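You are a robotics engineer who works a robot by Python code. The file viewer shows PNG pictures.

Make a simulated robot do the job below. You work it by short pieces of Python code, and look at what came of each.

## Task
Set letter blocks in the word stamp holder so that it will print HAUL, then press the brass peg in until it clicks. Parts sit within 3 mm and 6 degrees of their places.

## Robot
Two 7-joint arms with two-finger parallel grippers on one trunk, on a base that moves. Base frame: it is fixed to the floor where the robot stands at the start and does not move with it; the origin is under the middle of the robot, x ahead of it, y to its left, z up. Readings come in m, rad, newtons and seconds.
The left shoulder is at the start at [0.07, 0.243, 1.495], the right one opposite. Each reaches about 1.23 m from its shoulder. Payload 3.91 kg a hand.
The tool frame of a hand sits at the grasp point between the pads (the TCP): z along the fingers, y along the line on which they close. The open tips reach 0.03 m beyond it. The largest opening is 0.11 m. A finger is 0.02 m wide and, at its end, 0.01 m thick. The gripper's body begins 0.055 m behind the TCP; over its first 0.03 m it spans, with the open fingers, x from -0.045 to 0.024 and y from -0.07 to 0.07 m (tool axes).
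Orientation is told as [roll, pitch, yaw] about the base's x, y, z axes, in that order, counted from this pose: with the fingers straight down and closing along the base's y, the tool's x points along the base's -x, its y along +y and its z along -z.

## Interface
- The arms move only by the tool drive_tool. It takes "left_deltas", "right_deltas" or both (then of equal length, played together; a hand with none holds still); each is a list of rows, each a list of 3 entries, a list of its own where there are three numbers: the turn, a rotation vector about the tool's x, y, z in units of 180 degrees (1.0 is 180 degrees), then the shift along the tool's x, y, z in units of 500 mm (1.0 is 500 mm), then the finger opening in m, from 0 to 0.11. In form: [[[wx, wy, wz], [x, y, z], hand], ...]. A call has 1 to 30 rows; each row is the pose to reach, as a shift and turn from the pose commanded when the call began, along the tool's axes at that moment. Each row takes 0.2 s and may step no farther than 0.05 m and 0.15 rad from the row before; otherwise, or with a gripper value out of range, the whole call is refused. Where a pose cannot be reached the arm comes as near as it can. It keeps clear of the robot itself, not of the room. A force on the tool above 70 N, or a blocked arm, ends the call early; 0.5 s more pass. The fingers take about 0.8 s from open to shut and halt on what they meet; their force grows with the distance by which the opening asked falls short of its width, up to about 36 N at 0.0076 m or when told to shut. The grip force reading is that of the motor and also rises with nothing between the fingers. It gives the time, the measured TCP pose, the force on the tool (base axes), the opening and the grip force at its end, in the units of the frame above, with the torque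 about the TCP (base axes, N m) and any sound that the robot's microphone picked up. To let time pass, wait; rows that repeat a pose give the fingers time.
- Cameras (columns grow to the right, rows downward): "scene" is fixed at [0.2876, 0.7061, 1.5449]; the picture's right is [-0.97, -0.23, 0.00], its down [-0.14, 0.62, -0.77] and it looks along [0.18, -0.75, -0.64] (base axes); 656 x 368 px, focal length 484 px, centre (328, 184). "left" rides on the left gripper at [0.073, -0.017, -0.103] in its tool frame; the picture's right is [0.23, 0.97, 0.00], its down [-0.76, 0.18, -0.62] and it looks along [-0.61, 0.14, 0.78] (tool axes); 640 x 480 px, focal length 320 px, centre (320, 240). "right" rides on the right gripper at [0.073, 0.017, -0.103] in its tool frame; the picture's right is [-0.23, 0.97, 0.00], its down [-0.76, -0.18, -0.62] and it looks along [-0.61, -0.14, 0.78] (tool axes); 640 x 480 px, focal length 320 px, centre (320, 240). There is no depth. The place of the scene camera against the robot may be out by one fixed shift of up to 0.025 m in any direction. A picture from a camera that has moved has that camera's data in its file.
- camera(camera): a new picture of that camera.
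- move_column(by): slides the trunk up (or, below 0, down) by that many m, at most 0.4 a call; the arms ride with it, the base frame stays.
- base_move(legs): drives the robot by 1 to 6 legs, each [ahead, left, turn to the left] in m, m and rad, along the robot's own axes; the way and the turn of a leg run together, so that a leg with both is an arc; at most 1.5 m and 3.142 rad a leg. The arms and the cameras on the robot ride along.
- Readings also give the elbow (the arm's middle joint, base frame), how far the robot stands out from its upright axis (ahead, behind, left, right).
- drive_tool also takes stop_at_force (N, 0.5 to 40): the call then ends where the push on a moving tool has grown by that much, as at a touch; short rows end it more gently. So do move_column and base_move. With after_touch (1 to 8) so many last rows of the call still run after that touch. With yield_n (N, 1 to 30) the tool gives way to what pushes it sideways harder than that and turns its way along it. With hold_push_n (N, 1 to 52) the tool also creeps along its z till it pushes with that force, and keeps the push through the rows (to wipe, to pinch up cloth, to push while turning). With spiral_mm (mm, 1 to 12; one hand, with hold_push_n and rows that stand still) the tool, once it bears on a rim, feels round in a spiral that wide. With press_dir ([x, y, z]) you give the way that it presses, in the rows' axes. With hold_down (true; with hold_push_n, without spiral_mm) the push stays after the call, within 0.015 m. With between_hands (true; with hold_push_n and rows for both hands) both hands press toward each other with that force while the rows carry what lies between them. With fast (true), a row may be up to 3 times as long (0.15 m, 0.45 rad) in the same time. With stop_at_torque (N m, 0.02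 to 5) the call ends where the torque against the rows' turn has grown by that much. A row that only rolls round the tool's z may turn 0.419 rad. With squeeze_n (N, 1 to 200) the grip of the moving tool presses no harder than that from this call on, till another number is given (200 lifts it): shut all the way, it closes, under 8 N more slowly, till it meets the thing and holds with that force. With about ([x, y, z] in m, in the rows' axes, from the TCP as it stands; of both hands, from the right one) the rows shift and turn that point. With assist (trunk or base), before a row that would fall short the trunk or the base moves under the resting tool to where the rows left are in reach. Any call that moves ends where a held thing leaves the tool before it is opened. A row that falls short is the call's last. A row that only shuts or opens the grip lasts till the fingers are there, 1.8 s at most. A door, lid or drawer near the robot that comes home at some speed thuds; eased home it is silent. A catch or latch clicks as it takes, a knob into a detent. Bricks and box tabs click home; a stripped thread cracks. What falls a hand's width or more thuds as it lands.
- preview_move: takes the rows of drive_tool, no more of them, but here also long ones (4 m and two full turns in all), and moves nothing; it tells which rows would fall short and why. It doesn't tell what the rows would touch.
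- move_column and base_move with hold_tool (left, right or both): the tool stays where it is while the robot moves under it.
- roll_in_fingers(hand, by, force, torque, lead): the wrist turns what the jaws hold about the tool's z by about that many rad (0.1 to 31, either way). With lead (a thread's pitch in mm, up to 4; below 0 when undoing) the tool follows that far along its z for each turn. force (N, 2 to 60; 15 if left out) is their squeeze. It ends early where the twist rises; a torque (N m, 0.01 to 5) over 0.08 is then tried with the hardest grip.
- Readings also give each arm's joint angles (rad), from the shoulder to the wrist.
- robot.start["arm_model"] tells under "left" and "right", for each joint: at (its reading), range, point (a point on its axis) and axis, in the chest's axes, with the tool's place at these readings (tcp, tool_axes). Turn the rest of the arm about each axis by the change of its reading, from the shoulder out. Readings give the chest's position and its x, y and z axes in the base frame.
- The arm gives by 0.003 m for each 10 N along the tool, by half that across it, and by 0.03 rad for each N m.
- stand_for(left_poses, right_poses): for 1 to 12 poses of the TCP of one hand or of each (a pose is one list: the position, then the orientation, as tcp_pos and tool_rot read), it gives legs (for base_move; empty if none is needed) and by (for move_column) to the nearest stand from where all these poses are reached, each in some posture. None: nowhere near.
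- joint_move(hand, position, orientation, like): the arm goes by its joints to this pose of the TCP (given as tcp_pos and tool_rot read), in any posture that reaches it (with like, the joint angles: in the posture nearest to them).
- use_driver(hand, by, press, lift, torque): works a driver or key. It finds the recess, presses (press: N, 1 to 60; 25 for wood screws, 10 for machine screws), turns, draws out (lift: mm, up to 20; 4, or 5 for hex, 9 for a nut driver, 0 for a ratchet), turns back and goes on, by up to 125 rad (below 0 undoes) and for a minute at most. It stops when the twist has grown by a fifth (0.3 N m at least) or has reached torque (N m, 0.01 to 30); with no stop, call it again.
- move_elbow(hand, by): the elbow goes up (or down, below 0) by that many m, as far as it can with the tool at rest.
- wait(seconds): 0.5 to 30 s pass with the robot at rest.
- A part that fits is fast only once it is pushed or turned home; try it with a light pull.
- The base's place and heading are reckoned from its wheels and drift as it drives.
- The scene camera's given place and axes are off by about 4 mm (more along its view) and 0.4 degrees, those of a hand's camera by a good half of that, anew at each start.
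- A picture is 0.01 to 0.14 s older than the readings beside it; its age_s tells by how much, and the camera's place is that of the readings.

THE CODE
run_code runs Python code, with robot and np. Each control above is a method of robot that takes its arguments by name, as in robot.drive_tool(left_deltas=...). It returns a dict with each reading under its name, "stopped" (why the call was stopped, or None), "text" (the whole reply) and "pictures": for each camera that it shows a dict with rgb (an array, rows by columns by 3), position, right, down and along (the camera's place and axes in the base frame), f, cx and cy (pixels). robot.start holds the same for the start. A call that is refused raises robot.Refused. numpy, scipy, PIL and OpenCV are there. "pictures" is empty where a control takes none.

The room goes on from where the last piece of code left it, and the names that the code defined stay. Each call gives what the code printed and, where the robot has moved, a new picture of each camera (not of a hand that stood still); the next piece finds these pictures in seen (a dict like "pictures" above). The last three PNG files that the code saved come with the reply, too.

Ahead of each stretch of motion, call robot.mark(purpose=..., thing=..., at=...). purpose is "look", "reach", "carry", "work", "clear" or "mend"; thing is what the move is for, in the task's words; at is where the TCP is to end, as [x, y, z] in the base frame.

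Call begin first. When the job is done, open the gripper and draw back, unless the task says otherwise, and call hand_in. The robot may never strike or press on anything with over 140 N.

Request:
begin()

```text
The code runs in /workdir/runs/start0.
time_s: 0.0
left_tcp_pos: [0.7203, 0.4243, 1.132]
left_tool_rot: [-0.001, 0.003, 0.0]
left_wrist_force: [0.3, 0.2, -0.7]
left_ft_torque: [-0.04, 0.03, -0.02]
left_opening: 0.1099
left_gripper_force: 0.0
left_joint angles: [0.794, 1.054, -0.894, 1.852, 1.218, -1.635, 0.658]
left_elbow: [0.2944, 0.6969, 1.3061]
right_tcp_pos: [0.7223, -0.1571, 0.9989]
right_tool_rot: [-0.001, 0.002, 0.0]
right_wrist_force: [0.2, 0.0, 0.2]
right_ft_torque: [0.0, 0.01, -0.01]
right_opening: 0.11
right_gripper_force: 0.0
right_joint angles: [0.354, 0.216, -0.361, 1.777, 0.351, -2.014, 0.436]
right_elbow: [0.2871, -0.3452, 1.0073]
trunk travel left (down, up): [-0.94, 0.0]
robot x, y, heading: [-0.0009, 0.0001, -0.003]
stands out: [0.787, 0.27, 0.799, 0.425]
chest position: [0.0114, 0.0053, 1.4943]
chest axes: [[1.0, 0.0, -0.0081], [0.0, 1.0, -0.0028], [0.0081, 0.0028, 1.0]]
at 0 s; pictures: scene, right, left
```

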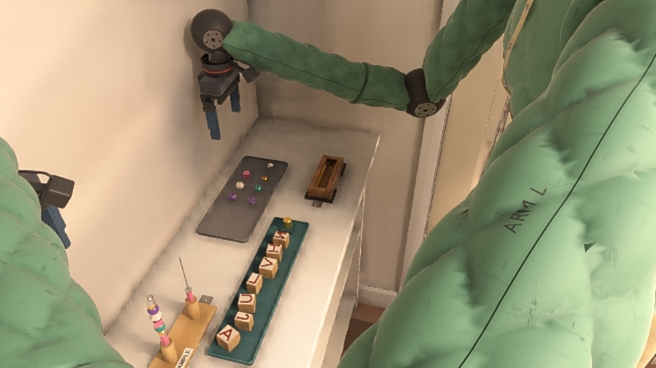

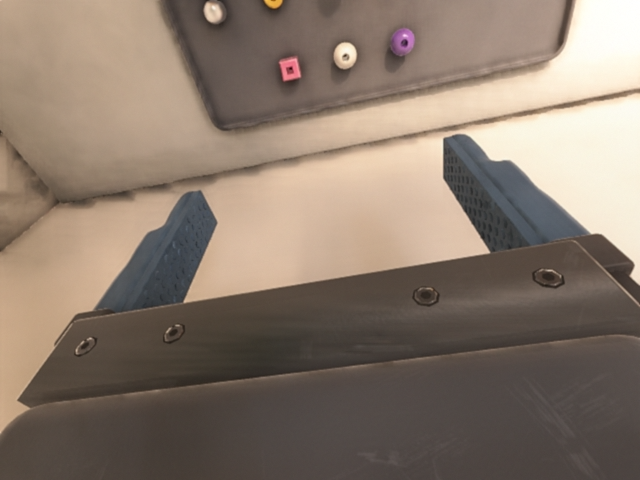

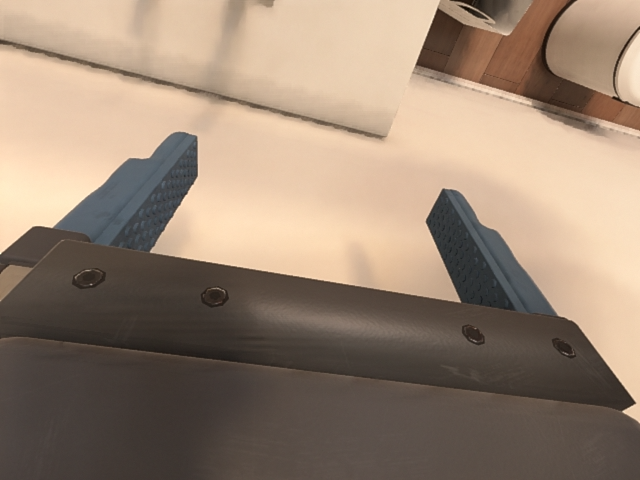

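```python
from PIL import Image
import cv2
P=robot.start['pictures']
for k,v in P.items():
    print(k,{a:(b if a!='rgb' else b.shape) for a,b in v.items()})
print(robot.start.keys())
print(robot.start['arm_model'])
s=P['scene']['rgb']
def crop(img,x0,y0,x1,y1,z,name):
    c=Image.fromarray(np.asarray(img,dtype=np.uint8)[y0:y1,x0:x1]).resize(((x1-x0)*z,(y1-y0)*z),Image.BICUBIC); c.save(name)
crop(s,195,200,325,368,6,'a.png')
crop(s,285,140,365,220,10,'b.png')
crop(s,120,100,400,368,3,'c.png')
```

```text
scene {'position': array([0.2876, 0.7061, 1.5449]), 'right': array([-0.9739, -0.2269,  0.    ]), 'down': array([-0.1441,  0.6185, -0.7725]), 'along': array([ 0.1753, -0.7523, -0.635 ]), 'f': 483.7, 'cx': 328.0, 'cy': 184.0, 'age_s': 0.103, 'rgb': (368, 656, 3)}
right {'position': array([ 0.6481, -0.1417,  1.1014]), 'right': array([ 2.275e-01,  9.737e-01, -9.000e-04]), 'down': array([ 0.7628, -0.1777,  0.6218]), 'along': array([ 0.6052, -0.1422, -0.7833]), 'f': 320.4, 'cx': 320.0, 'cy': 240.0, 'age_s': 0.101, 'rgb': (480, 640, 3)}
left {'position': array([0.6476, 0.408 , 1.2335]), 'right': array([-2.271e-01,  9.739e-01, -7.000e-04]), 'down': array([0.7622, 0.1782, 0.6223]), 'along': array([ 0.6062,  0.1407, -0.7828]), 'f': 320.4, 'cx': 320.0, 'cy': 240.0, 'age_s': 0.125, 'rgb': (480, 640, 3)}
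dict_keys(['stopped', 'text', 'time_s', 'left_tcp_pos', 'left_tool_rot', 'left_wrist_force', 'left_ft_torque', 'left_opening', 'left_gripper_force', 'left_joint angles', 'left_elbow', 'right_tcp_pos', 'right_tool_rot', 'right_wrist_force', 'right_ft_torque', 'right_opening', 'right_gripper_force', 'right_joint angles', 'right_elbow', 'trunk travel left (down, up)', 'robot x, y, heading', 'stands out', 'chest position', 'chest axes', 'pictures', 'arm_model'])
{'left': {'at': [0.795, 1.05505, -0.89448, 1.85249, 1.21772, -1.63537, 0.65886], 'range': [[-1.15192, 2.96706], [-0.40143, 2.56563], [-2.56563, 2.56563], [0.03491, 2.51327], [-2.86234, 2.86234], [-2.00713, 2.00713], [-3.00197, 3.00197]], 'point': [[0.0578, 0.1517, 0.0016], [0.0578, 0.2384, 0.0019], [0.1154, 0.3796, -0.0533], [0.284, 0.695, -0.1829], [0.432, 0.6245, -0.1835], [0.6995, 0.4169, -0.1585], [0.7003, 0.4172, -0.2135]], 'axis': [[0.0, -1.0, -0.0028], [0.6945, -0.002, 0.7195], [-0.3548, -0.8709, 0.3401], [-0.1498, -0.3061, -0.9401], [-0.7879, 0.6114, -0.0736], [-0.6123, -0.7905, -0.0128], [-0.0149, -0.0046, 0.9999]], 'slides': [False, False, False, False, False, False, False], 'tcp': [0.7023, 0.4178, -0.3485], 'tool_axes': [[-0.9999, 0.0002, -0.0149], [0.0002, 1.0, 0.0046], [0.0149, 0.0046, -0.9999]]}, 'right': {'at': [0.3543, 0.21572, -0.36111, 1.7764, 0.35029, -2.01411, 0.43686], 'range': [[-1.15192, 2.96706], [-0.40143, 2.56563], [-2.56563, 2.56563], [0.03491, 2.51327], [-2.86234, 2.86234], [-2.00713, 2.00713], [-3.00197, 3.00197]], 'point': [[0.0579, -0.16, 0.0008], [0.0579, -0.2466, 0.0005], [0.114, -0.281, -0.1477], [0.2786, -0.3483, -0.484], [0.4277, -0.2926, -0.4445], [0.7033, -0.1635, -0.2941], [0.7041, -0.1632, -0.3491]], 'axis': [[0.0, -1.0, -0.0028], [-0.9351, 0.001, -0.3545], [0.3463, -0.2116, -0.914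], [0.2594, -0.9146, 0.31], [0.8119, 0.3804, 0.4429], [0.4232, -0.906, 0.0025], [0.0151, 0.0043, -0.9999]], 'slides': [False, False, False, False, False, False, False], 'tcp': [0.7062, -0.1626, -0.4841], 'tool_axes': [[-0.9999, 0.0, -0.0151], [-0.0001, 1.0, 0.0043], [0.0151, 0.0043, -0.9999]]}}
at 0 s; pictures: a.png, b.png, c.png
```

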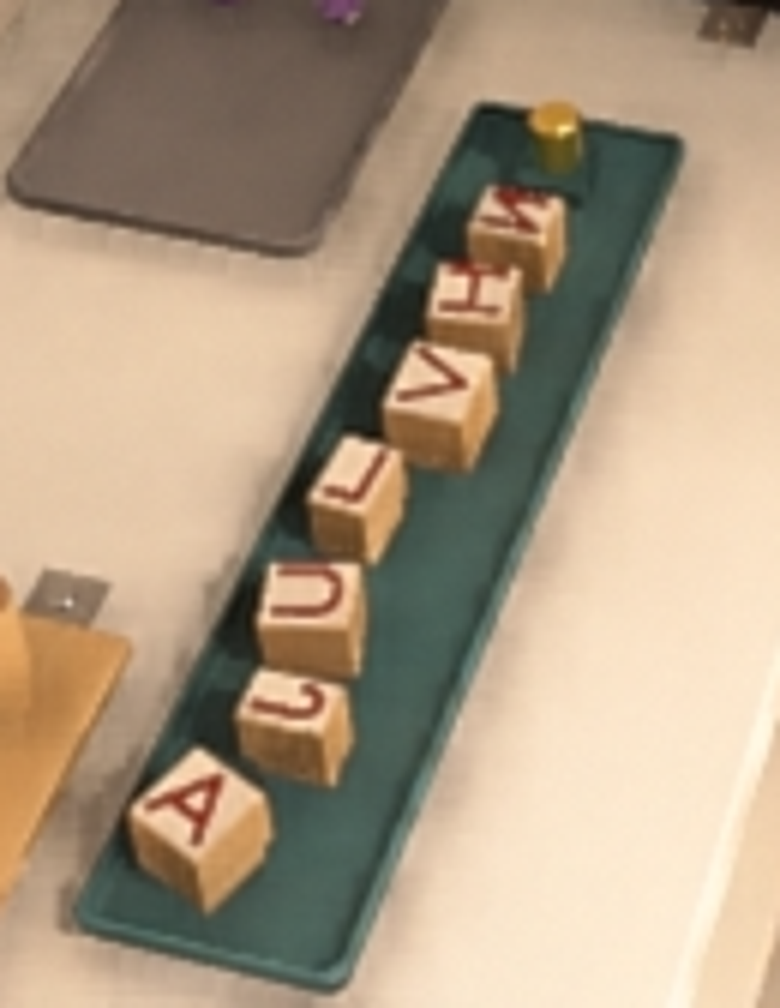

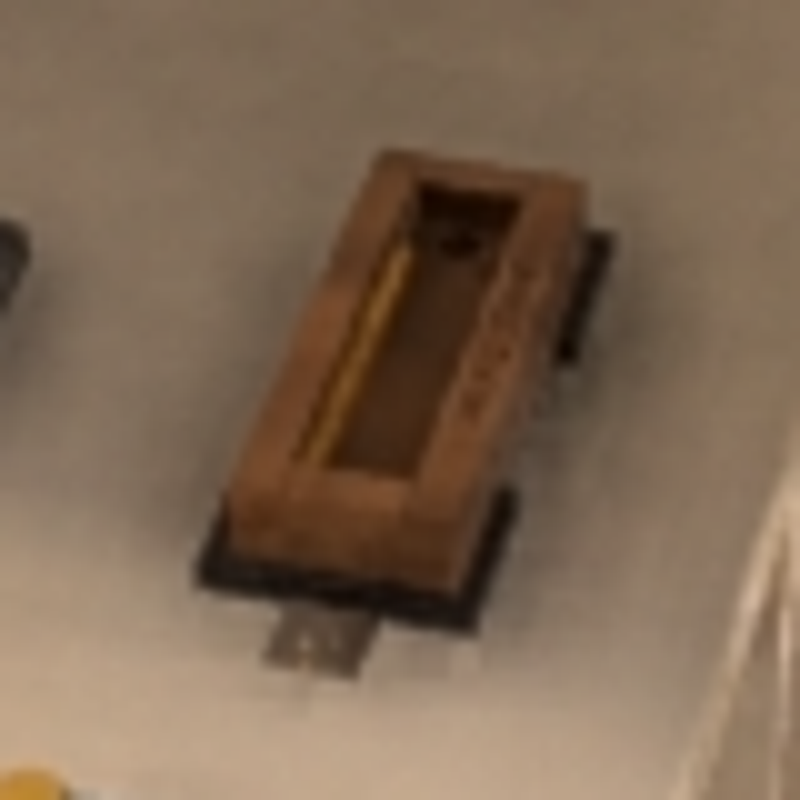

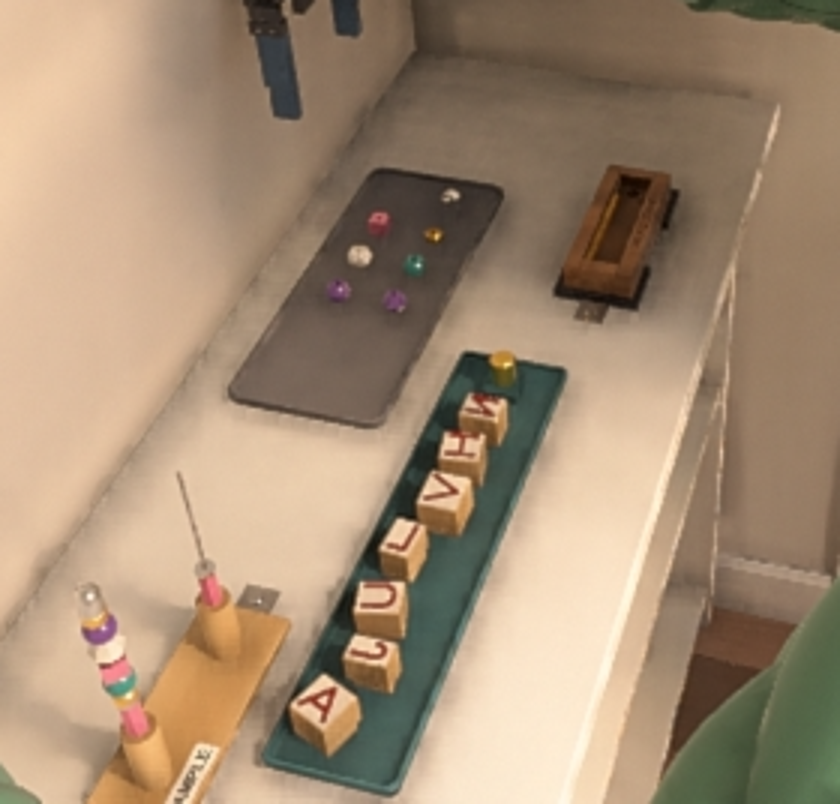

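```python
def ray(p,u,v):
    d=np.array(p['along'])+np.array(p['right'])*(u-p['cx'])/p['f']+np.array(p['down'])*(v-p['cy'])/p['f']
    return np.array(p['position']),d/np.linalg.norm(d)
def onz(p,u,v,z):
    o,d=ray(p,u,v); return o+d*(z-o[2])/d[2]
def tri(obs):
    A=np.zeros((3,3));b=np.zeros(3)
    for p,u,v in obs:
        o,d=ray(p,u,v);M=np.eye(3)-np.outer(d,d);A+=M;b+=M@o
    x=np.linalg.solve(A,b)
    return x,[round(float(np.linalg.norm(np.cross(x-ray(p,u,v)[0],ray(p,u,v)[1]))),4) for p,u,v in obs]
def proj(p,X):
    d=np.array(X)-np.array(p['position']);z=d@np.array(p['along'])
    return np.stack([p['cx']+p['f']*(d@np.array(p['right']))/z,p['cy']+p['f']*(d@np.array(p['down']))/z],-1)
np.set_printoptions(precision=4,suppress=True)
S0=P['scene'];R0=P['right'];L0=P['left']
for a,b in [((246.3,174),(290,69)),((239.8,185.3),(345,56)),((232.7,197),(402,42)),((270,165),(215,11)),((258,118),(58,202))]:
    print(tri([(S0,*a),(R0,*b)]))
```

```text
(array([ 0.7008, -0.1789,  0.7919]), [0.0038, 0.0038])
(array([ 0.7007, -0.1311,  0.7932]), [0.0027, 0.0027])
(array([ 0.7006, -0.0841,  0.7951]), [0.0022, 0.0022])
(array([ 0.6497, -0.2209,  0.7999]), [0.0059, 0.0059])
(array([ 0.7946, -0.5274,  0.7363]), [0.008, 0.008])
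at 0 s; pictures: none, as the robot has not moved
```

```python
for n,(u,v) in dict(A=(198,805),J=(293,700),U=(310,592),L=(358,475),V=(438,378),H=(477,290),N=(518,208),peg=(555,118)).items():
    print(n,onz(S0,195+u/6,200+v/6,0.82))
for u,v in [(78,915),(345,990),(685,138),(478,102)]: print('tray',onz(S0,195+u/6,200+v/6,0.79))
for u,v in [(382,152),(587,180),(465,522),(228,490),(418,183),(523,195),(415,478),(300,462)]: print('holder',onz(S0,285+u/10,140+v/10,0.81))
for u,v in [(381,134),(312,366),(258,118)]: print('table',onz(S0,u,v,0.785))
print(onz(S0,193,316,0.79),onz(S0,170,360,0.79))
```

```text
A [0.5626 0.2807 0.82  ]
J [0.5489 0.2412 0.82  ]
U [0.5578 0.2032 0.82  ]
L [0.559  0.1569 0.82  ]
V [0.5472 0.1127 0.82  ]
H [0.5469 0.0724 0.82  ]
N [0.545  0.0321 0.82  ]
peg [ 0.5455 -0.0143  0.82  ]
tray [0.5938 0.3049 0.79  ]
tray [0.5109 0.3095 0.79  ]
tray [ 0.5059 -0.0448  0.79  ]
tray [ 0.5871 -0.0459  0.79  ]
holder [ 0.5291 -0.2757  0.81  ]
holder [ 0.4751 -0.2758  0.81  ]
holder [ 0.4756 -0.1369  0.81  ]
holder [ 0.5327 -0.1356  0.81  ]
holder [ 0.517  -0.2647  0.81  ]
holder [ 0.4897 -0.2657  0.81  ]
holder [ 0.4907 -0.1499  0.81  ]
holder [ 0.5187 -0.1495  0.81  ]
table [ 0.4019 -0.4452  0.785 ]
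table [0.4134 0.2857 0.785 ]
table [ 0.7696 -0.4473  0.785 ]
[0.6516 0.2418 0.79  ] [0.651  0.3327 0.79  ]
at 0 s; pictures: none, as the robot has not moved
```

```python
from scipy.spatial.transform import Rotation as Rot, Slerp
RD=np.diag([-1.,1,-1])
def Rm(rpy): return Rot.from_euler('xyz',rpy).as_matrix()@RD
def Ryaw(deg): return Rm([0,0,np.radians(deg)])
last=robot.start
cmd=dict(p=np.array(last['right_tcp_pos']),R=Rm(last['right_tool_rot']),g=0.11)
def show(r):
    print('t',r['time_s'],'pos',r['right_tcp_pos'],'rot',np.degrees(r['right_tool_rot']).round(2),'F',r['right_wrist_force'],'T',r['right_ft_torque'],'open',r['right_opening'],'grip',r['right_gripper_force'],'stop',r['stopped'])
    for l in r['text'].split('\n'):
        if not l.startswith(('left_','right_','time_s','trunk','robot x','stands','chest')): print('  >',l)
def torows(poses):
    rows=[]
    for p,R,g in poses:
        w=Rot.from_matrix(cmd['R'].T@R).as_rotvec()/np.pi
        s=cmd['R'].T@(np.array(p)-cmd['p'])/0.5
        rows.append([w.tolist(),s.tolist(),float(g)])
    return rows
def path(wps,step=0.04,rstep=0.14,blend=0.025,nmin=2):
    # wps: list of (p,R,g); rounded corners, eased ends
    W=[(cmd['p'],cmd['R'],cmd['g'])]+[(np.array(p,float),R,g) for p,R,g in wps]
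    T=[0]
    for a,b in zip(W[:-1],W[1:]):
        T.append(T[-1]+max(np.linalg.norm(b[0]-a[0])/step,Rot.from_matrix(a[1].T@b[1]).magnitude()/rstep,1e-3))
    T=np.array(T);sl=Slerp(T,Rot.from_matrix([w[1] for w in W]))
    n=max(nmin,int(np.ceil(T[-1]+1.3)))
    v=np.ones(n);v[0]=0.5;v[-1]=0.35
    if n>3: v[-2]=0.85
    ts=np.cumsum(v)/v.sum()*T[-1];ts[-1]=T[-1]
    Pp=np.array([w[0] for w in W]);G=[w[2] for w in W]
    return [(np.array([np.interp(t,T,Pp[:,i]) for i in range(3)]),sl(t).as_matrix(),np.interp(t,T,G)) for t in ts]
def run(poses,**kw):
    global last
    r=robot.drive_tool(right_deltas=torows(poses),**kw)
    last=r
    if r['stopped'] or 'hold_push_n' in kw or 'yield_n' in kw:
        cmd.update(p=np.array(r['right_tcp_pos']),R=Rm(r['right_tool_rot']),g=poses[-1][2])
    else: cmd.update(p=np.array(poses[-1][0]),R=poses[-1][1],g=poses[-1][2])
    show(r);return r
tgt=[0.525,-0.205,0.90]
ps=path([(tgt,Ryaw(90),0.06)])
print(len(ps),robot.preview_move(right_deltas=torows(ps))['text'])
```

```text
13 every row is in reach
at 0 s; pictures: scene
```

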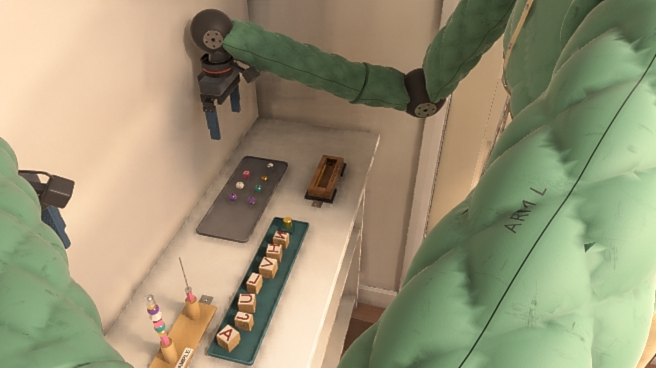

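```python
tgt=[0.497,-0.222,0.89]
robot.mark(purpose='look',thing='word stamp holder',at=tgt)
r=run(path([(tgt,Ryaw(90),0.07)]))
print(r['pictures'].keys(), r['right_joint angles'], r['right_elbow'])
```

```text
t 1.3 pos [0.683, -0.1637, 0.9826] rot [-0.06  0.   15.47] F [-0.2, 0.6, -0.5] T [-0.01, 0.01, 0.03] open 0.0981 grip 0.2 stop stopped in row 4 (right hand): the arm was blocked (forearm on something outside); the commanded pose is now the measured one
  > right joints allow a turn about the tool's z of: [2.793, -3.84]
  > the right forearm leant on something, up to 39 N
  > stops so far: 1
  > stopped in row 4 (right hand): the arm was blocked (forearm on something outside); the commanded pose is now the measured one
dict_keys([]) [0.302, 0.298, -0.415, 1.848, 0.421, -1.976, 0.244] [0.2567, -0.3859, 1.004]
at 1 s; pictures: scene, right
```

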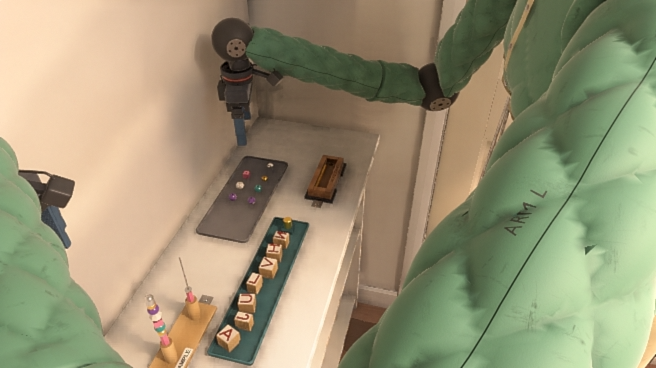

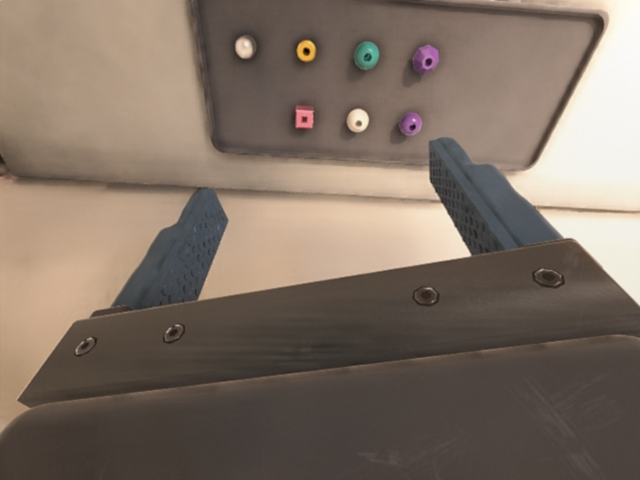

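```python
print(last['text'])
print('left cam floor pts',[onz(L0,u,v,0) for u,v in [(640,128),(420,66),(640,0),(548,45),(600,95),(510,35)]])
print('table',[onz(L0,u,v,0.785) for u,v in [(385,137),(0,42),(440,0)]])
R1=seen['right']
print('table r',[onz(R1,u,v,0.785) for u,v in [(10,177),(640,211)]])
for a,b in [((304,118),(290,69)),((358,121),(345,56)),((410,124),(402,42)),((245,47),(215,11)),((10,177),(58,202))]:
    print(tri([(R1,*a),(R0,*b)]))
for z in (0.9,0.93,0.96,0.99): print(z,onz(S0,180,257.5,z),onz(S0,149,295,z))
def elbows(sh,wr,l1=0.542,l2=0.5):
    sh=np.array(sh);wr=np.array(wr);d=np.linalg.norm(wr-sh);n=(wr-sh)/d
    a=(l1*l1-l2*l2+d*d)/(2*d);rad=np.sqrt(l1*l1-a*a);c=sh+a*n
    dn=np.array([0,0,-1.])+n*n[2];dn/=np.linalg.norm(dn);o=np.cross(n,dn);o*=-np.sign(o[1])
    return c,rad,dn,o
for e,w in [([0.2871,-0.3452,1.0073],[0.7223,-0.1571,1.189]),([0.2567,-0.3859,1.004],[0.683,-0.1637,1.173])]:
    c,rad,dn,o=elbows([0.07,-0.243,1.495],w);print('swivel',np.degrees(np.arctan2((e-c)@o,(e-c)@dn)))
for bx,by in [(-0.08,0.2),(-0.08,0.25),(-0.1,0.3)]:
    c,rad,dn,o=elbows([0.07+bx,-0.243+by,1.495],[0.5,-0.26,1.05])
    print(bx,by,[(c+rad*(np.cos(a)*dn+np.sin(a)*o)).round(3) for a in np.radians([20,35,50])])
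crop(seen['scene']['rgb'],340,0,560,200,4,'a.png')
```

```text
time_s: 1.3
left_tcp_pos: [0.7199, 0.4241, 1.132]
left_tool_rot: [-0.001, 0.003, 0.0]
left_wrist_force: [-0.3, 0.1, 0.2]
left_ft_torque: [0.0, 0.01, 0.02]
left_opening: 0.1099
left_gripper_force: 0.0
left_joint angles: [0.796, 1.054, -0.895, 1.854, 1.218, -1.637, 0.66]
left_elbow: [0.2953, 0.698, 1.3079]
right_tcp_pos: [0.683, -0.1637, 0.9826]
right_tool_rot: [-0.001, 0.0, 0.27]
right_wrist_force: [-0.2, 0.6, -0.5]
right_ft_torque: [-0.01, 0.01, 0.03]
right_opening: 0.0981
right_gripper_force: 0.2
right_joint angles: [0.302, 0.298, -0.415, 1.848, 0.421, -1.976, 0.244]
right_elbow: [0.2567, -0.3859, 1.004]
right joints allow a turn about the tool's z of: [2.793, -3.84]
the right forearm leant on something, up to 39 N
trunk travel left (down, up): [-0.94, 0.0]
robot x, y, heading: [-0.0009, 0.0002, -0.003]
stands out: [0.778, 0.27, 0.8, 0.469]
chest position: [0.0113, 0.0052, 1.4947]
chest axes: [[1.0, -0.0002, -0.0078], [0.0002, 1.0, -0.0037], [0.0078, 0.0037, 1.0]]
stops so far: 1
stopped in row 4 (right hand): the arm was blocked (forearm on something outside); the commanded pose is now the measured one
left cam floor pts [array([0.7868, 1.7032, 0.    ]), array([0.7812, 0.7908, 0.    ]), array([0.4585, 1.3752, 0.    ]), array([0.6271, 1.1779, 0.    ]), array([0.7203, 1.4633, 0.    ]), array([0.6307, 1.0389, 0.    ])]
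table [array([0.7914, 0.5362, 0.785 ]), array([0.7868, 0.0458, 0.785 ]), array([0.6297, 0.5415, 0.785 ])]
table r [array([ 0.7749, -0.4813,  0.785 ]), array([0.7889, 0.1968, 0.785 ])]
(array([ 0.6938, -0.1774,  0.8126]), [0.0002, 0.0002])
(array([ 0.6949, -0.1322,  0.8114]), [0.0004, 0.0004])
(array([ 0.6959, -0.0874,  0.8101]), [0.0002, 0.0002])
(array([ 0.6447, -0.2213,  0.8096]), [0.0002, 0.0002])
(array([ 0.7591, -0.4517,  0.8127]), [0.0004, 0.0004])
0.9 [0.6745 0.2013 0.9   ] [0.6867 0.2882 0.9   ]
0.93 [0.6565 0.2248 0.93  ] [0.6681 0.3076 0.93  ]
0.96 [0.6385 0.2483 0.96  ] [0.6495 0.3271 0.96  ]
0.99 [0.6205 0.2718 0.99  ] [0.631  0.3465 0.99  ]
swivel 19.958572046648417
swivel 24.810108925479234
-0.08 0.2 [array([ 0.01 , -0.193,  0.975]), array([ 0.002, -0.285,  1.01 ]), array([ 0.012, -0.369,  1.063])]
-0.08 0.25 [array([ 0.017, -0.151,  0.977]), array([ 0.002, -0.24 ,  1.013]), array([ 0.004, -0.322,  1.065])]
-0.1 0.3 [array([ 0.025, -0.118,  0.985]), array([ 0.004, -0.201,  1.02 ]), array([ 0.001, -0.278,  1.07 ])]
at 1 s; pictures: a.png
```

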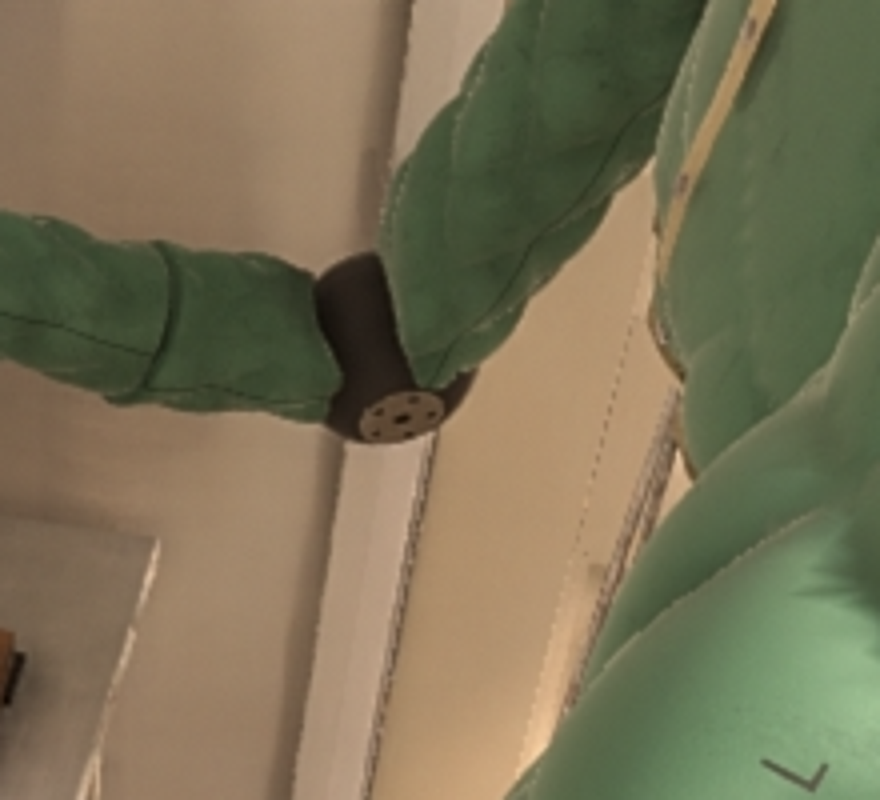

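```python
crop(L0['rgb'],380,0,640,150,4,'a.png')
```

```text
at 1 s; pictures: a.png
```

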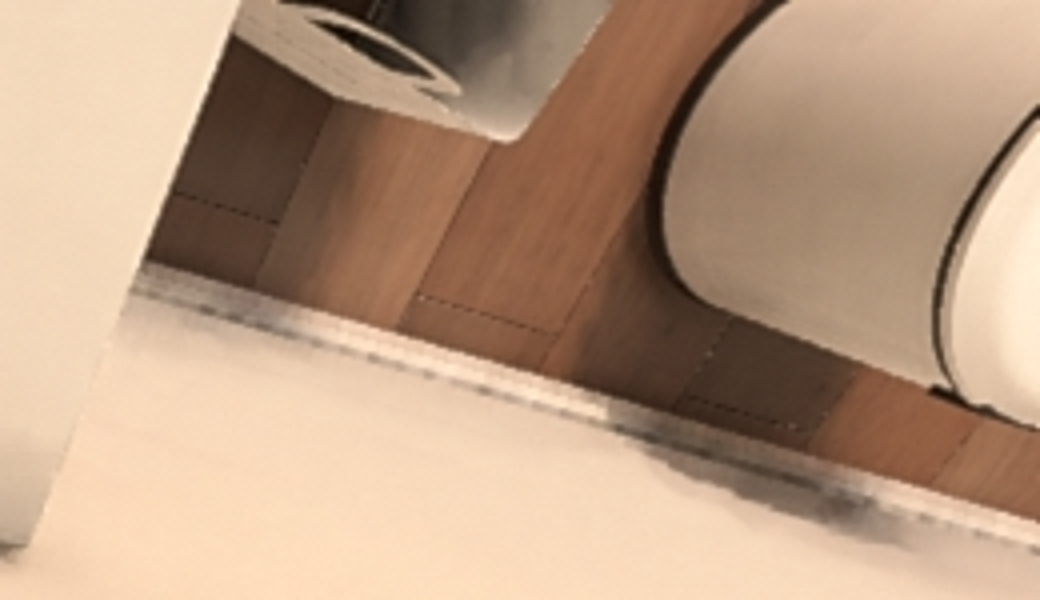

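```python
robot.mark(purpose='mend',thing='room for the right elbow at the word stamp holder',at=[0.583,0.086,0.983])
r=robot.base_move(legs=[[-0.10,0.25,0.0]])
print(r['text'])
last=r
cmd.update(p=np.array(r['right_tcp_pos']),R=Rm(r['right_tool_rot']),g=r['right_opening'])
```

```text
time_s: 3.6
left_tcp_pos: [0.6256, 0.6634, 1.1321]
left_tool_rot: [0.0, 0.005, -0.006]
left_wrist_force: [0.1, -0.6, 0.2]
left_ft_torque: [0.02, -0.03, -0.02]
left_opening: 0.1099
left_gripper_force: 0.0
left_joint angles: [0.798, 1.051, -0.895, 1.852, 1.218, -1.639, 0.661]
left_elbow: [0.2039, 0.9411, 1.3054]
right_tcp_pos: [0.5867, 0.0755, 0.9805]
right_tool_rot: [0.0, 0.001, 0.264]
right_wrist_force: [-0.7, 0.3, 0.2]
right_ft_torque: [0.0, -0.02, 0.0]
right_opening: 0.0981
right_gripper_force: 0.1
right_joint angles: [0.304, 0.298, -0.414, 1.845, 0.421, -1.976, 0.244]
right_elbow: [0.159, -0.1424, 1.007]
the right forearm leant on something, up to 9 N
trunk travel left (down, up): [-0.94, 0.0]
robot x, y, heading: [-0.0962, 0.244, -0.004]
stands out: [0.779, 0.27, 0.796, 0.472]
chest position: [-0.0849, 0.2477, 1.494]
chest axes: [[1.0, -0.004, -0.0084], [0.004, 1.0, -0.0014], [0.0084, 0.0013, 1.0]]
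stops so far: 1
at 4 s; pictures: scene, right, left
```

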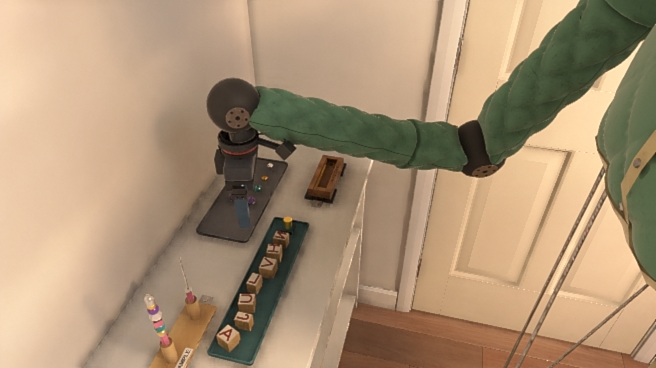

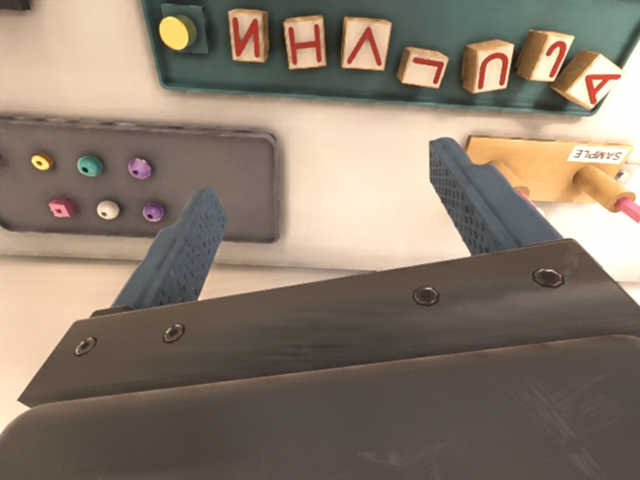

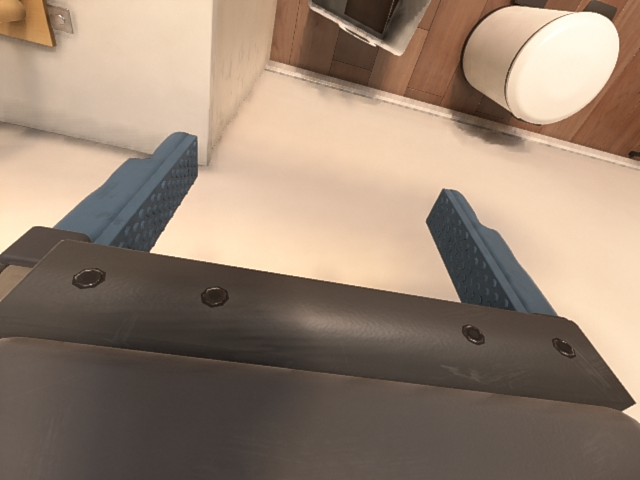

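```python
R2=seen['right'];S2=seen['scene']
def avg(cam,n=6):
    ps=[robot.camera(camera=cam)['pictures'][cam] for i in range(n)]
    p=dict(ps[-1]);p['rgb']=np.mean([q['rgb'].astype(float) for q in ps],0).round().astype(np.uint8);return p
R2=avg('right');S2=avg('scene')
crop(R2['rgb'],140,0,400,110,5,'a.png')
crop(R2['rgb'],380,10,640,120,5,'b.png')
crop(S2['rgb'],285,140,365,220,10,'c.png')
print({a:b for a,b in R2.items() if a!='rgb'});print({a:b for a,b in S2.items() if a!='rgb'})
```

```text
{'position': array([0.511 , 0.0722, 1.0829]), 'right': array([-0.0357,  0.9994,  0.001 ]), 'down': array([0.7815, 0.0273, 0.6233]), 'along': array([ 0.6228,  0.023 , -0.782 ]), 'f': 320.4, 'cx': 320.0, 'cy': 240.0, 'age_s': 0.096}
{'position': array([0.2876, 0.7061, 1.5449]), 'right': array([-0.9739, -0.2269,  0.    ]), 'down': array([-0.1441,  0.6185, -0.7725]), 'along': array([ 0.1753, -0.7523, -0.635 ]), 'f': 483.7, 'cx': 328.0, 'cy': 184.0, 'age_s': 0.099}
at 4 s; pictures: a.png, b.png, c.png
```

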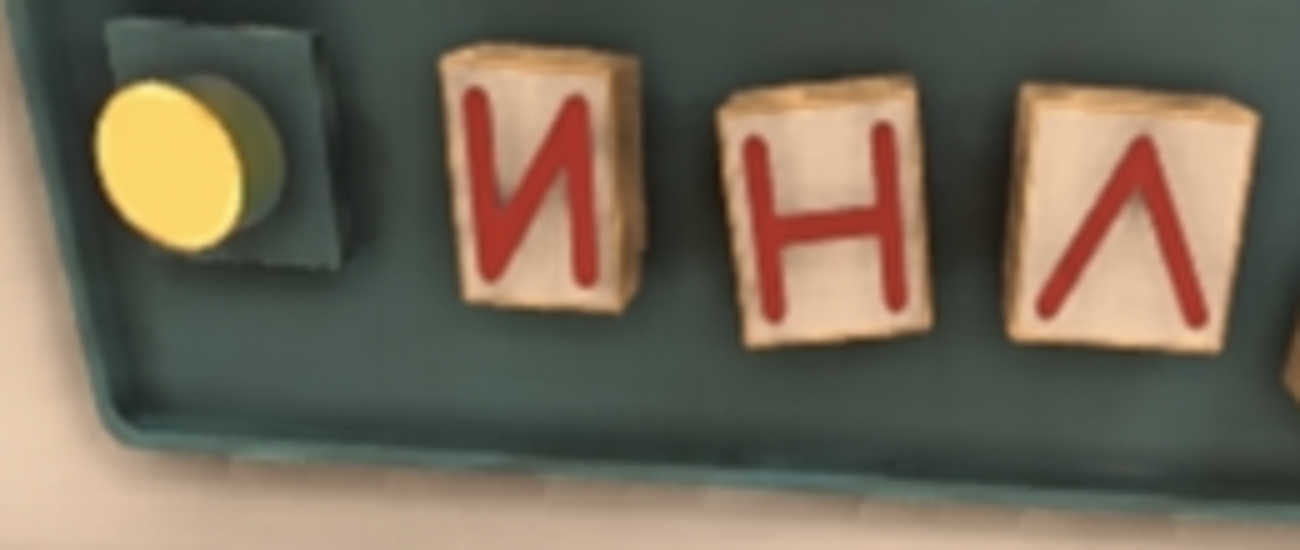

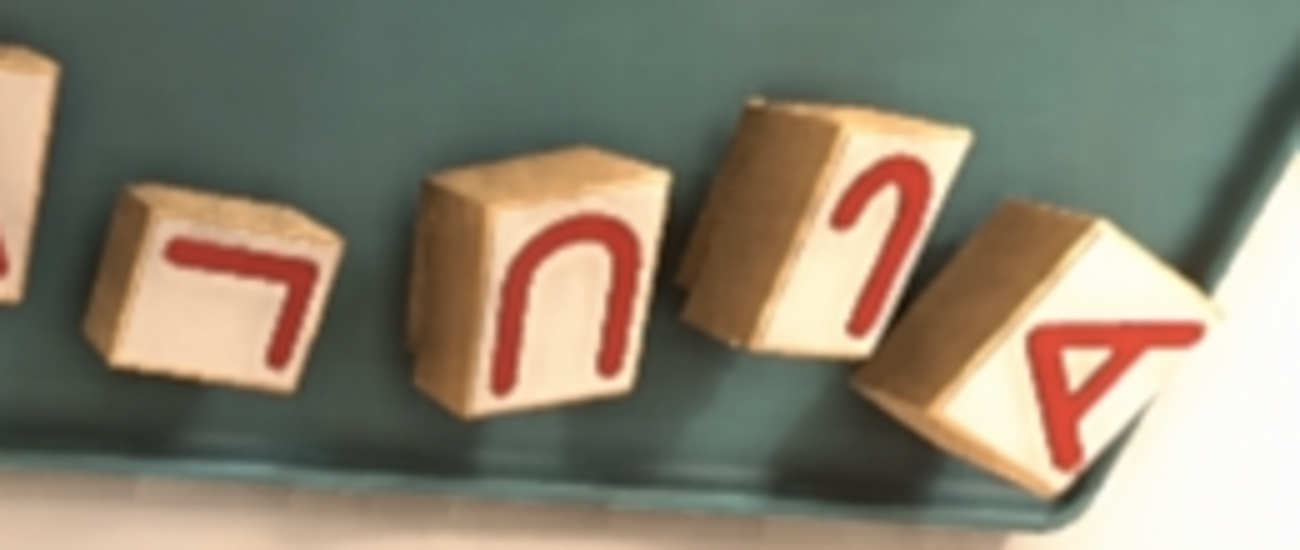

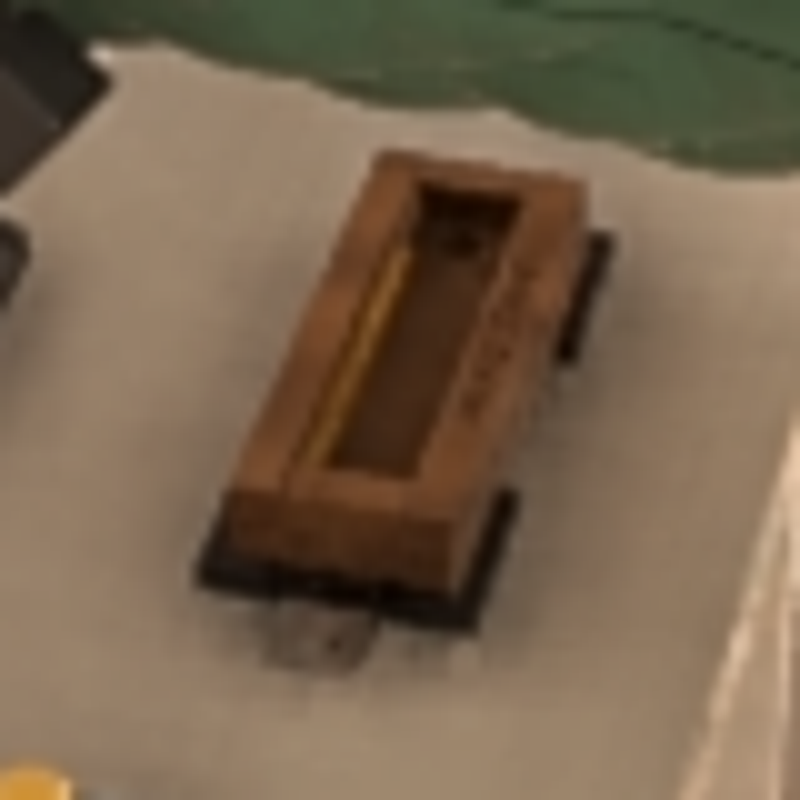

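```python
cor={'N':[(140+u/5,v/5) for u,v in [(440,60),(611,70),(622,313),(462,300)]],
'H':[(140+u/5,v/5) for u,v in [(717,112),(917,92),(933,328),(745,349)]],
'V':[(140+u/5,v/5) for u,v in [(1030,101),(1260,113),(1221,352),(1011,338)]],
'L':[(380+u/5,10+v/5) for u,v in [(153,213),(345,238),(295,392),(112,366)]],
'U':[(380+u/5,10+v/5) for u,v in [(490,207),(672,170),(633,388),(470,419)]],
'J':[(380+u/5,10+v/5) for u,v in [(842,123),(974,130),(868,357),(752,346)]],
'A':[(380+u/5,10+v/5) for u,v in [(1100,218),(1223,312),(1050,497),(932,412)]]}
sc={'L':[(195+u/6,200+v/6) for u,v in [(404,445),(372,514),(310,503),(342,436)]],
'U':[(195+u/6,200+v/6) for u,v in [(362,562),(350,625),(257,620),(268,561)]],
'A':[(195+u/6,200+v/6) for u,v in [(268,790),(200,860),(128,812),(198,745)]]}
for k in sc:
    for a,b in zip(cor[k],sc[k]): print(k,tri([(R2,*a),(S2,*b)]))
for a,b,c in [((304,118),(290,69),(59,208)),((358,121),(345,56),(108,210)),((410,124),(402,42),(153,212))]:
    print(tri([(R1,*a),(R0,*b),(R2,*c)]))
def rect(p,c,z):
    X=np.array([onz(p,u,v,z) for u,v in c]);e=np.roll(X,-1,0)-X
    return X,X.mean(0),np.linalg.norm(e,axis=1),np.degrees(np.arctan2(e[:,1],e[:,0]))
for k,c in cor.items():
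    X,m,l,a=rect(R2,c,0.833);print(k,m,l,a.round(1),X[:,1].min().round(4),X[:,1].max().round(4))
```

```text
L (array([0.5484, 0.1397, 0.8172]), [0.0013, 0.0013])
L (array([0.5499, 0.1683, 0.8169]), [0.0006, 0.0006])
L (array([0.5712, 0.1672, 0.8149]), [0.0005, 0.0005])
L (array([0.5699, 0.1385, 0.8142]), [0.0017, 0.0017])
U (array([0.5456, 0.1877, 0.8183]), [0.0011, 0.0011])
U (array([0.5404, 0.2115, 0.8194]), [0.0015, 0.0015])
U (array([0.5684, 0.2169, 0.8202]), [0.0012, 0.0012])
U (array([0.5739, 0.1942, 0.8186]), [0.0011, 0.0011])
A (array([0.5431, 0.273 , 0.8225]), [0.0009, 0.0009])
A (array([0.554 , 0.2983, 0.8221]), [0.0006, 0.0006])
A (array([0.5805, 0.2881, 0.8213]), [0.0002, 0.0002])
A (array([0.5691, 0.263 , 0.8215]), [0.0005, 0.0005])
(array([ 0.6924, -0.1773,  0.8169]), [0.0002, 0.0008, 0.0009])
(array([ 0.6942, -0.1325,  0.8142]), [0.0005, 0.0005, 0.0001])
(array([ 0.695 , -0.0884,  0.8141]), [0.0005, 0.0004, 0.0001])
N [0.5405 0.0249 0.833 ] [0.0217 0.0276 0.0219 0.027 ] [ 89.3  -1.2 -92.1 178.2] 0.0136 0.0361
H [0.543  0.0639 0.833 ] [0.026  0.0272 0.0264 0.0276] [  96.8    7.1  -82.3 -173.9] 0.0495 0.0786
V [0.5422 0.1046 0.833 ] [0.0299 0.0279 0.0296 0.0274] [ 89.6  -1.2 -91.4 179.4] 0.0895 0.1197
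L [0.5557 0.148  0.833 ] [0.0271 0.0198 0.0273 0.0193] [ 85.7  -4.7 -95.3 174.6] 0.1335 0.1623
U [0.5535 0.1954 0.833 ] [0.0235 0.0275 0.0227 0.0275] [ 102.6   11.7  -77.3 -166.7] 0.181 0.2095
J [0.5451 0.2329 0.833 ] [0.0179 0.0276 0.0173 0.0269] [  89.5   -1.1  -92.7 -179.8] 0.2241 0.242
A [0.5589 0.2715 0.833 ] [0.0263 0.0275 0.0264 0.0271] [  66.   -21.9 -114.9  158. ] 0.2544 0.2886
at 4 s; pictures: none, as the robot has not moved
```

```python
robot.mark(purpose='reach',thing='letter block L',at=[0.5557,0.148,0.853])
r=run(path([([0.5557,0.148,0.89],Ryaw(-5),0.033)],step=0.03))
print(r['right_elbow'])
R3=avg('right');S3=avg('scene')
crop(R3['rgb'],200,20,460,240,4,'a.png')
crop(S3['rgb'],170,150,330,330,6,'b.png')
```

```text
t 5.9 pos [0.5545, 0.1486, 0.8901] rot [-0.34 -0.23 -4.93] F [0.3, 0.1, 0.2] T [0.03, 0.03, 0.0] open 0.0336 grip 0.0 stop None
  > right joints allow a turn about the tool's z of: [1.047, -4.189]
  > stops so far: 1
[0.1065, -0.0677, 0.9762]
at 6 s; pictures: scene, right, a.png, b.png
```

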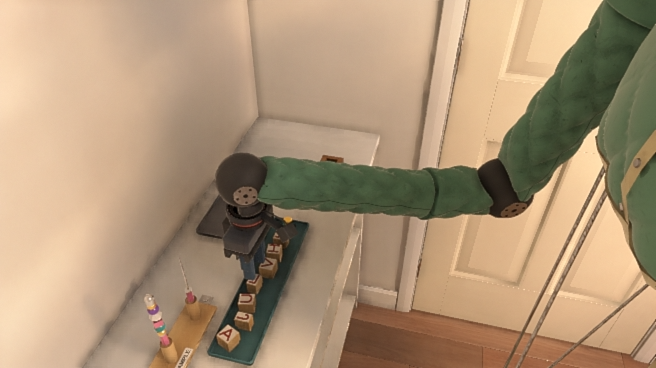

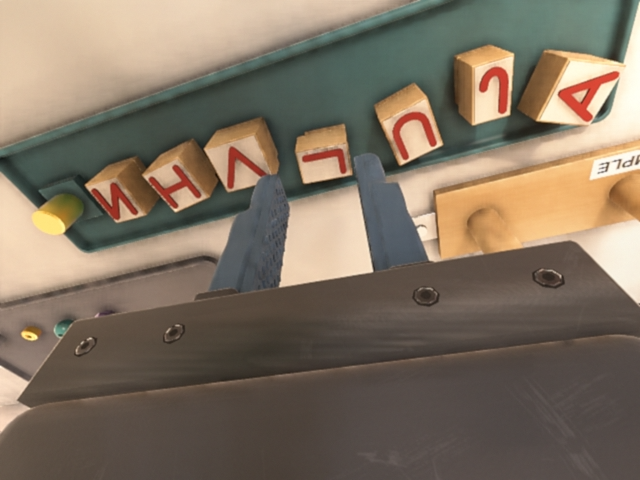

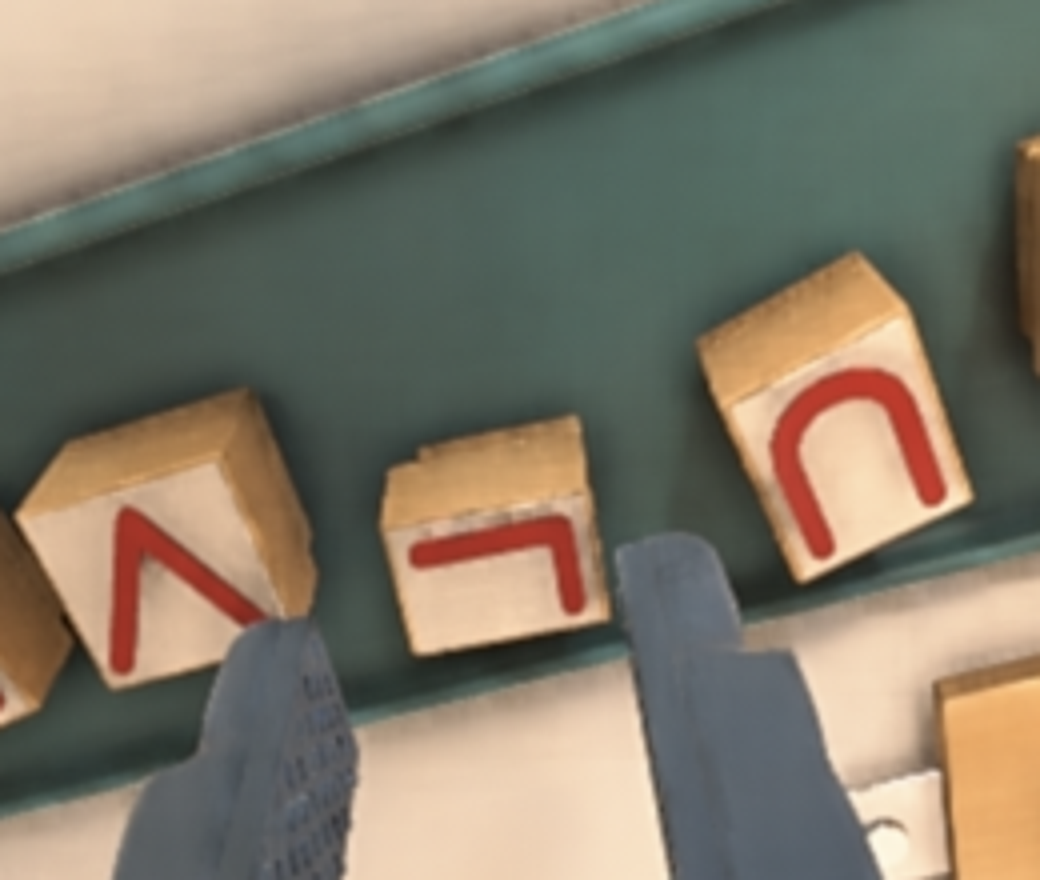

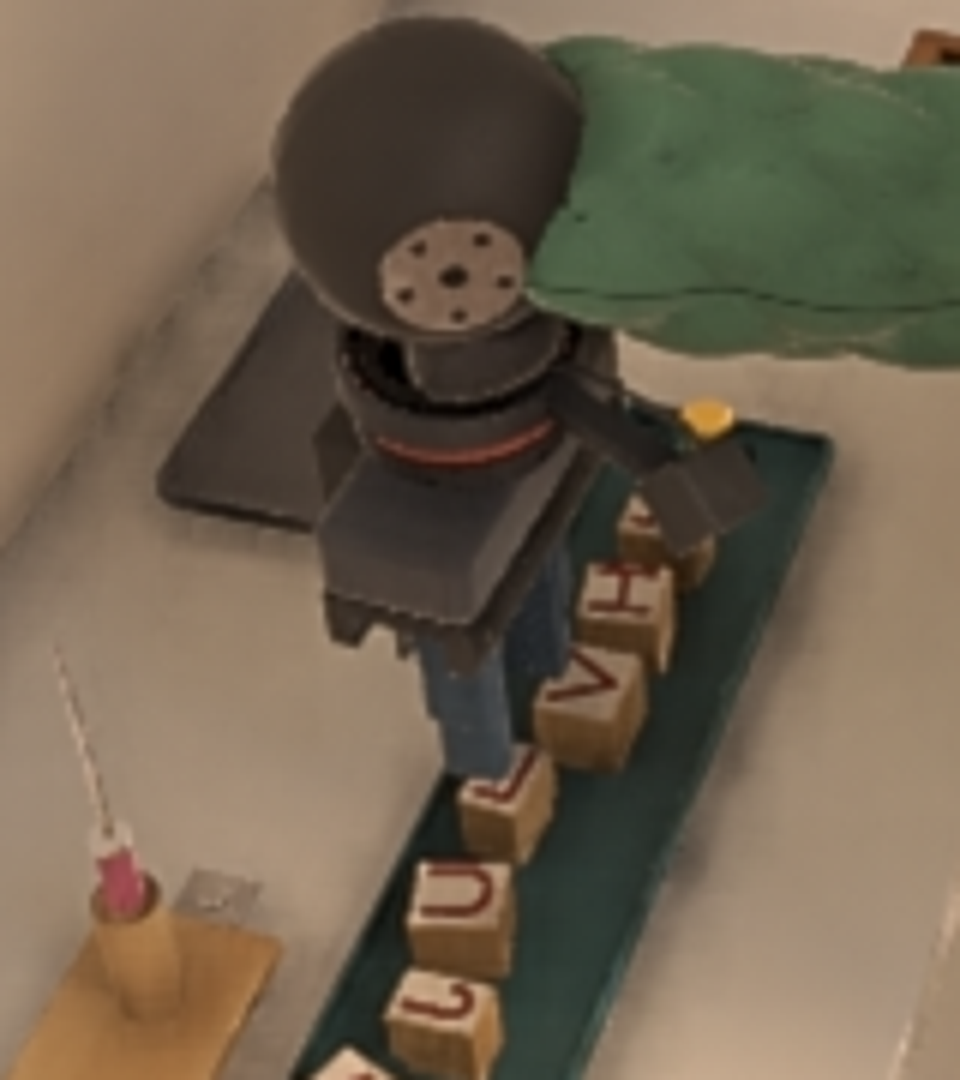

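```python
r3=r
c3={'L':[(200+u/4,20+v/4) for u,v in [(379,529),(588,492),(611,621),(417,657)]],
'U':[(200+u/4,20+v/4) for u,v in [(730,408),(913,312),(973,498),(801,583)]],
'V':[(200+u/4,20+v/4) for u,v in [(13,517),(218,461),(0,0),(117,690)]]}
for k in c3:
    for a,b in zip(cor[k],c3[k]):
        if b!=(200,20): print(k,tri([(R2,*a),(R3,*b)]))
print('bottom',tri([(R2,380+290/5,10+203/5),(R3,200+577/4,20+415/4)]),tri([(R2,380+587/5,10+146/5),(R3,200+858/4,20+252/4)]),tri([(R2,380+420/5,10+178/5),(R3,200+697/4,20+342/4)]))
crop(R3['rgb'],20,110,240,250,6,'a.png')
crop(R3['rgb'],430,30,640,170,6,'b.png')
def ortho(p,z,x0,x1,y0,y1,res=0.0002):
    xs=np.arange(x1,x0,-res)-res/2;ys=np.arange(y1,y0,-res)-res/2
    X=np.stack(list(np.meshgrid(xs,ys,indexing='ij'))+[np.full((len(xs),len(ys)),z)],-1)
    uv=(proj(p,X)-0.5).astype(np.float32)
    return cv2.remap(np.asarray(p['rgb'],np.uint8),uv[...,0],uv[...,1],cv2.INTER_CUBIC)
Image.fromarray(np.vstack([ortho(p,0.833,0.51,0.59,0.04,0.30) for p in (R2,R3)])).save('c.png')
```

```text
L (array([0.5446, 0.1355, 0.8308]), [0.0007, 0.0007])
L (array([0.5473, 0.1631, 0.8312]), [0.0002, 0.0002])
L (array([0.567 , 0.1614, 0.8305]), [0.0002, 0.0002])
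L (array([0.5642, 0.1338, 0.8307]), [0.0005, 0.0005])
U (array([0.5433, 0.1829, 0.8287]), [0.0002, 0.0002])
U (array([0.5381, 0.2058, 0.8299]), [0.0004, 0.0004])
U (array([0.5651, 0.2114, 0.8291]), [0.0002, 0.0002])
U (array([0.5694, 0.1878, 0.831 ]), [0.0005, 0.0005])
V (array([0.5279, 0.0898, 0.8308]), [0.0006, 0.0006])
V (array([0.5284, 0.1196, 0.8332]), [0.0001, 0.0001])
V (array([0.556 , 0.0897, 0.8297]), [0.0003, 0.0003])
bottom (array([0.5469, 0.1633, 0.8036]), [0.0001, 0.0001]) (array([0.5379, 0.2058, 0.8026]), [0.0002, 0.0002]) (array([0.543 , 0.1824, 0.802 ]), [0.0002, 0.0002])
at 6 s; pictures: a.png, b.png, c.png
```

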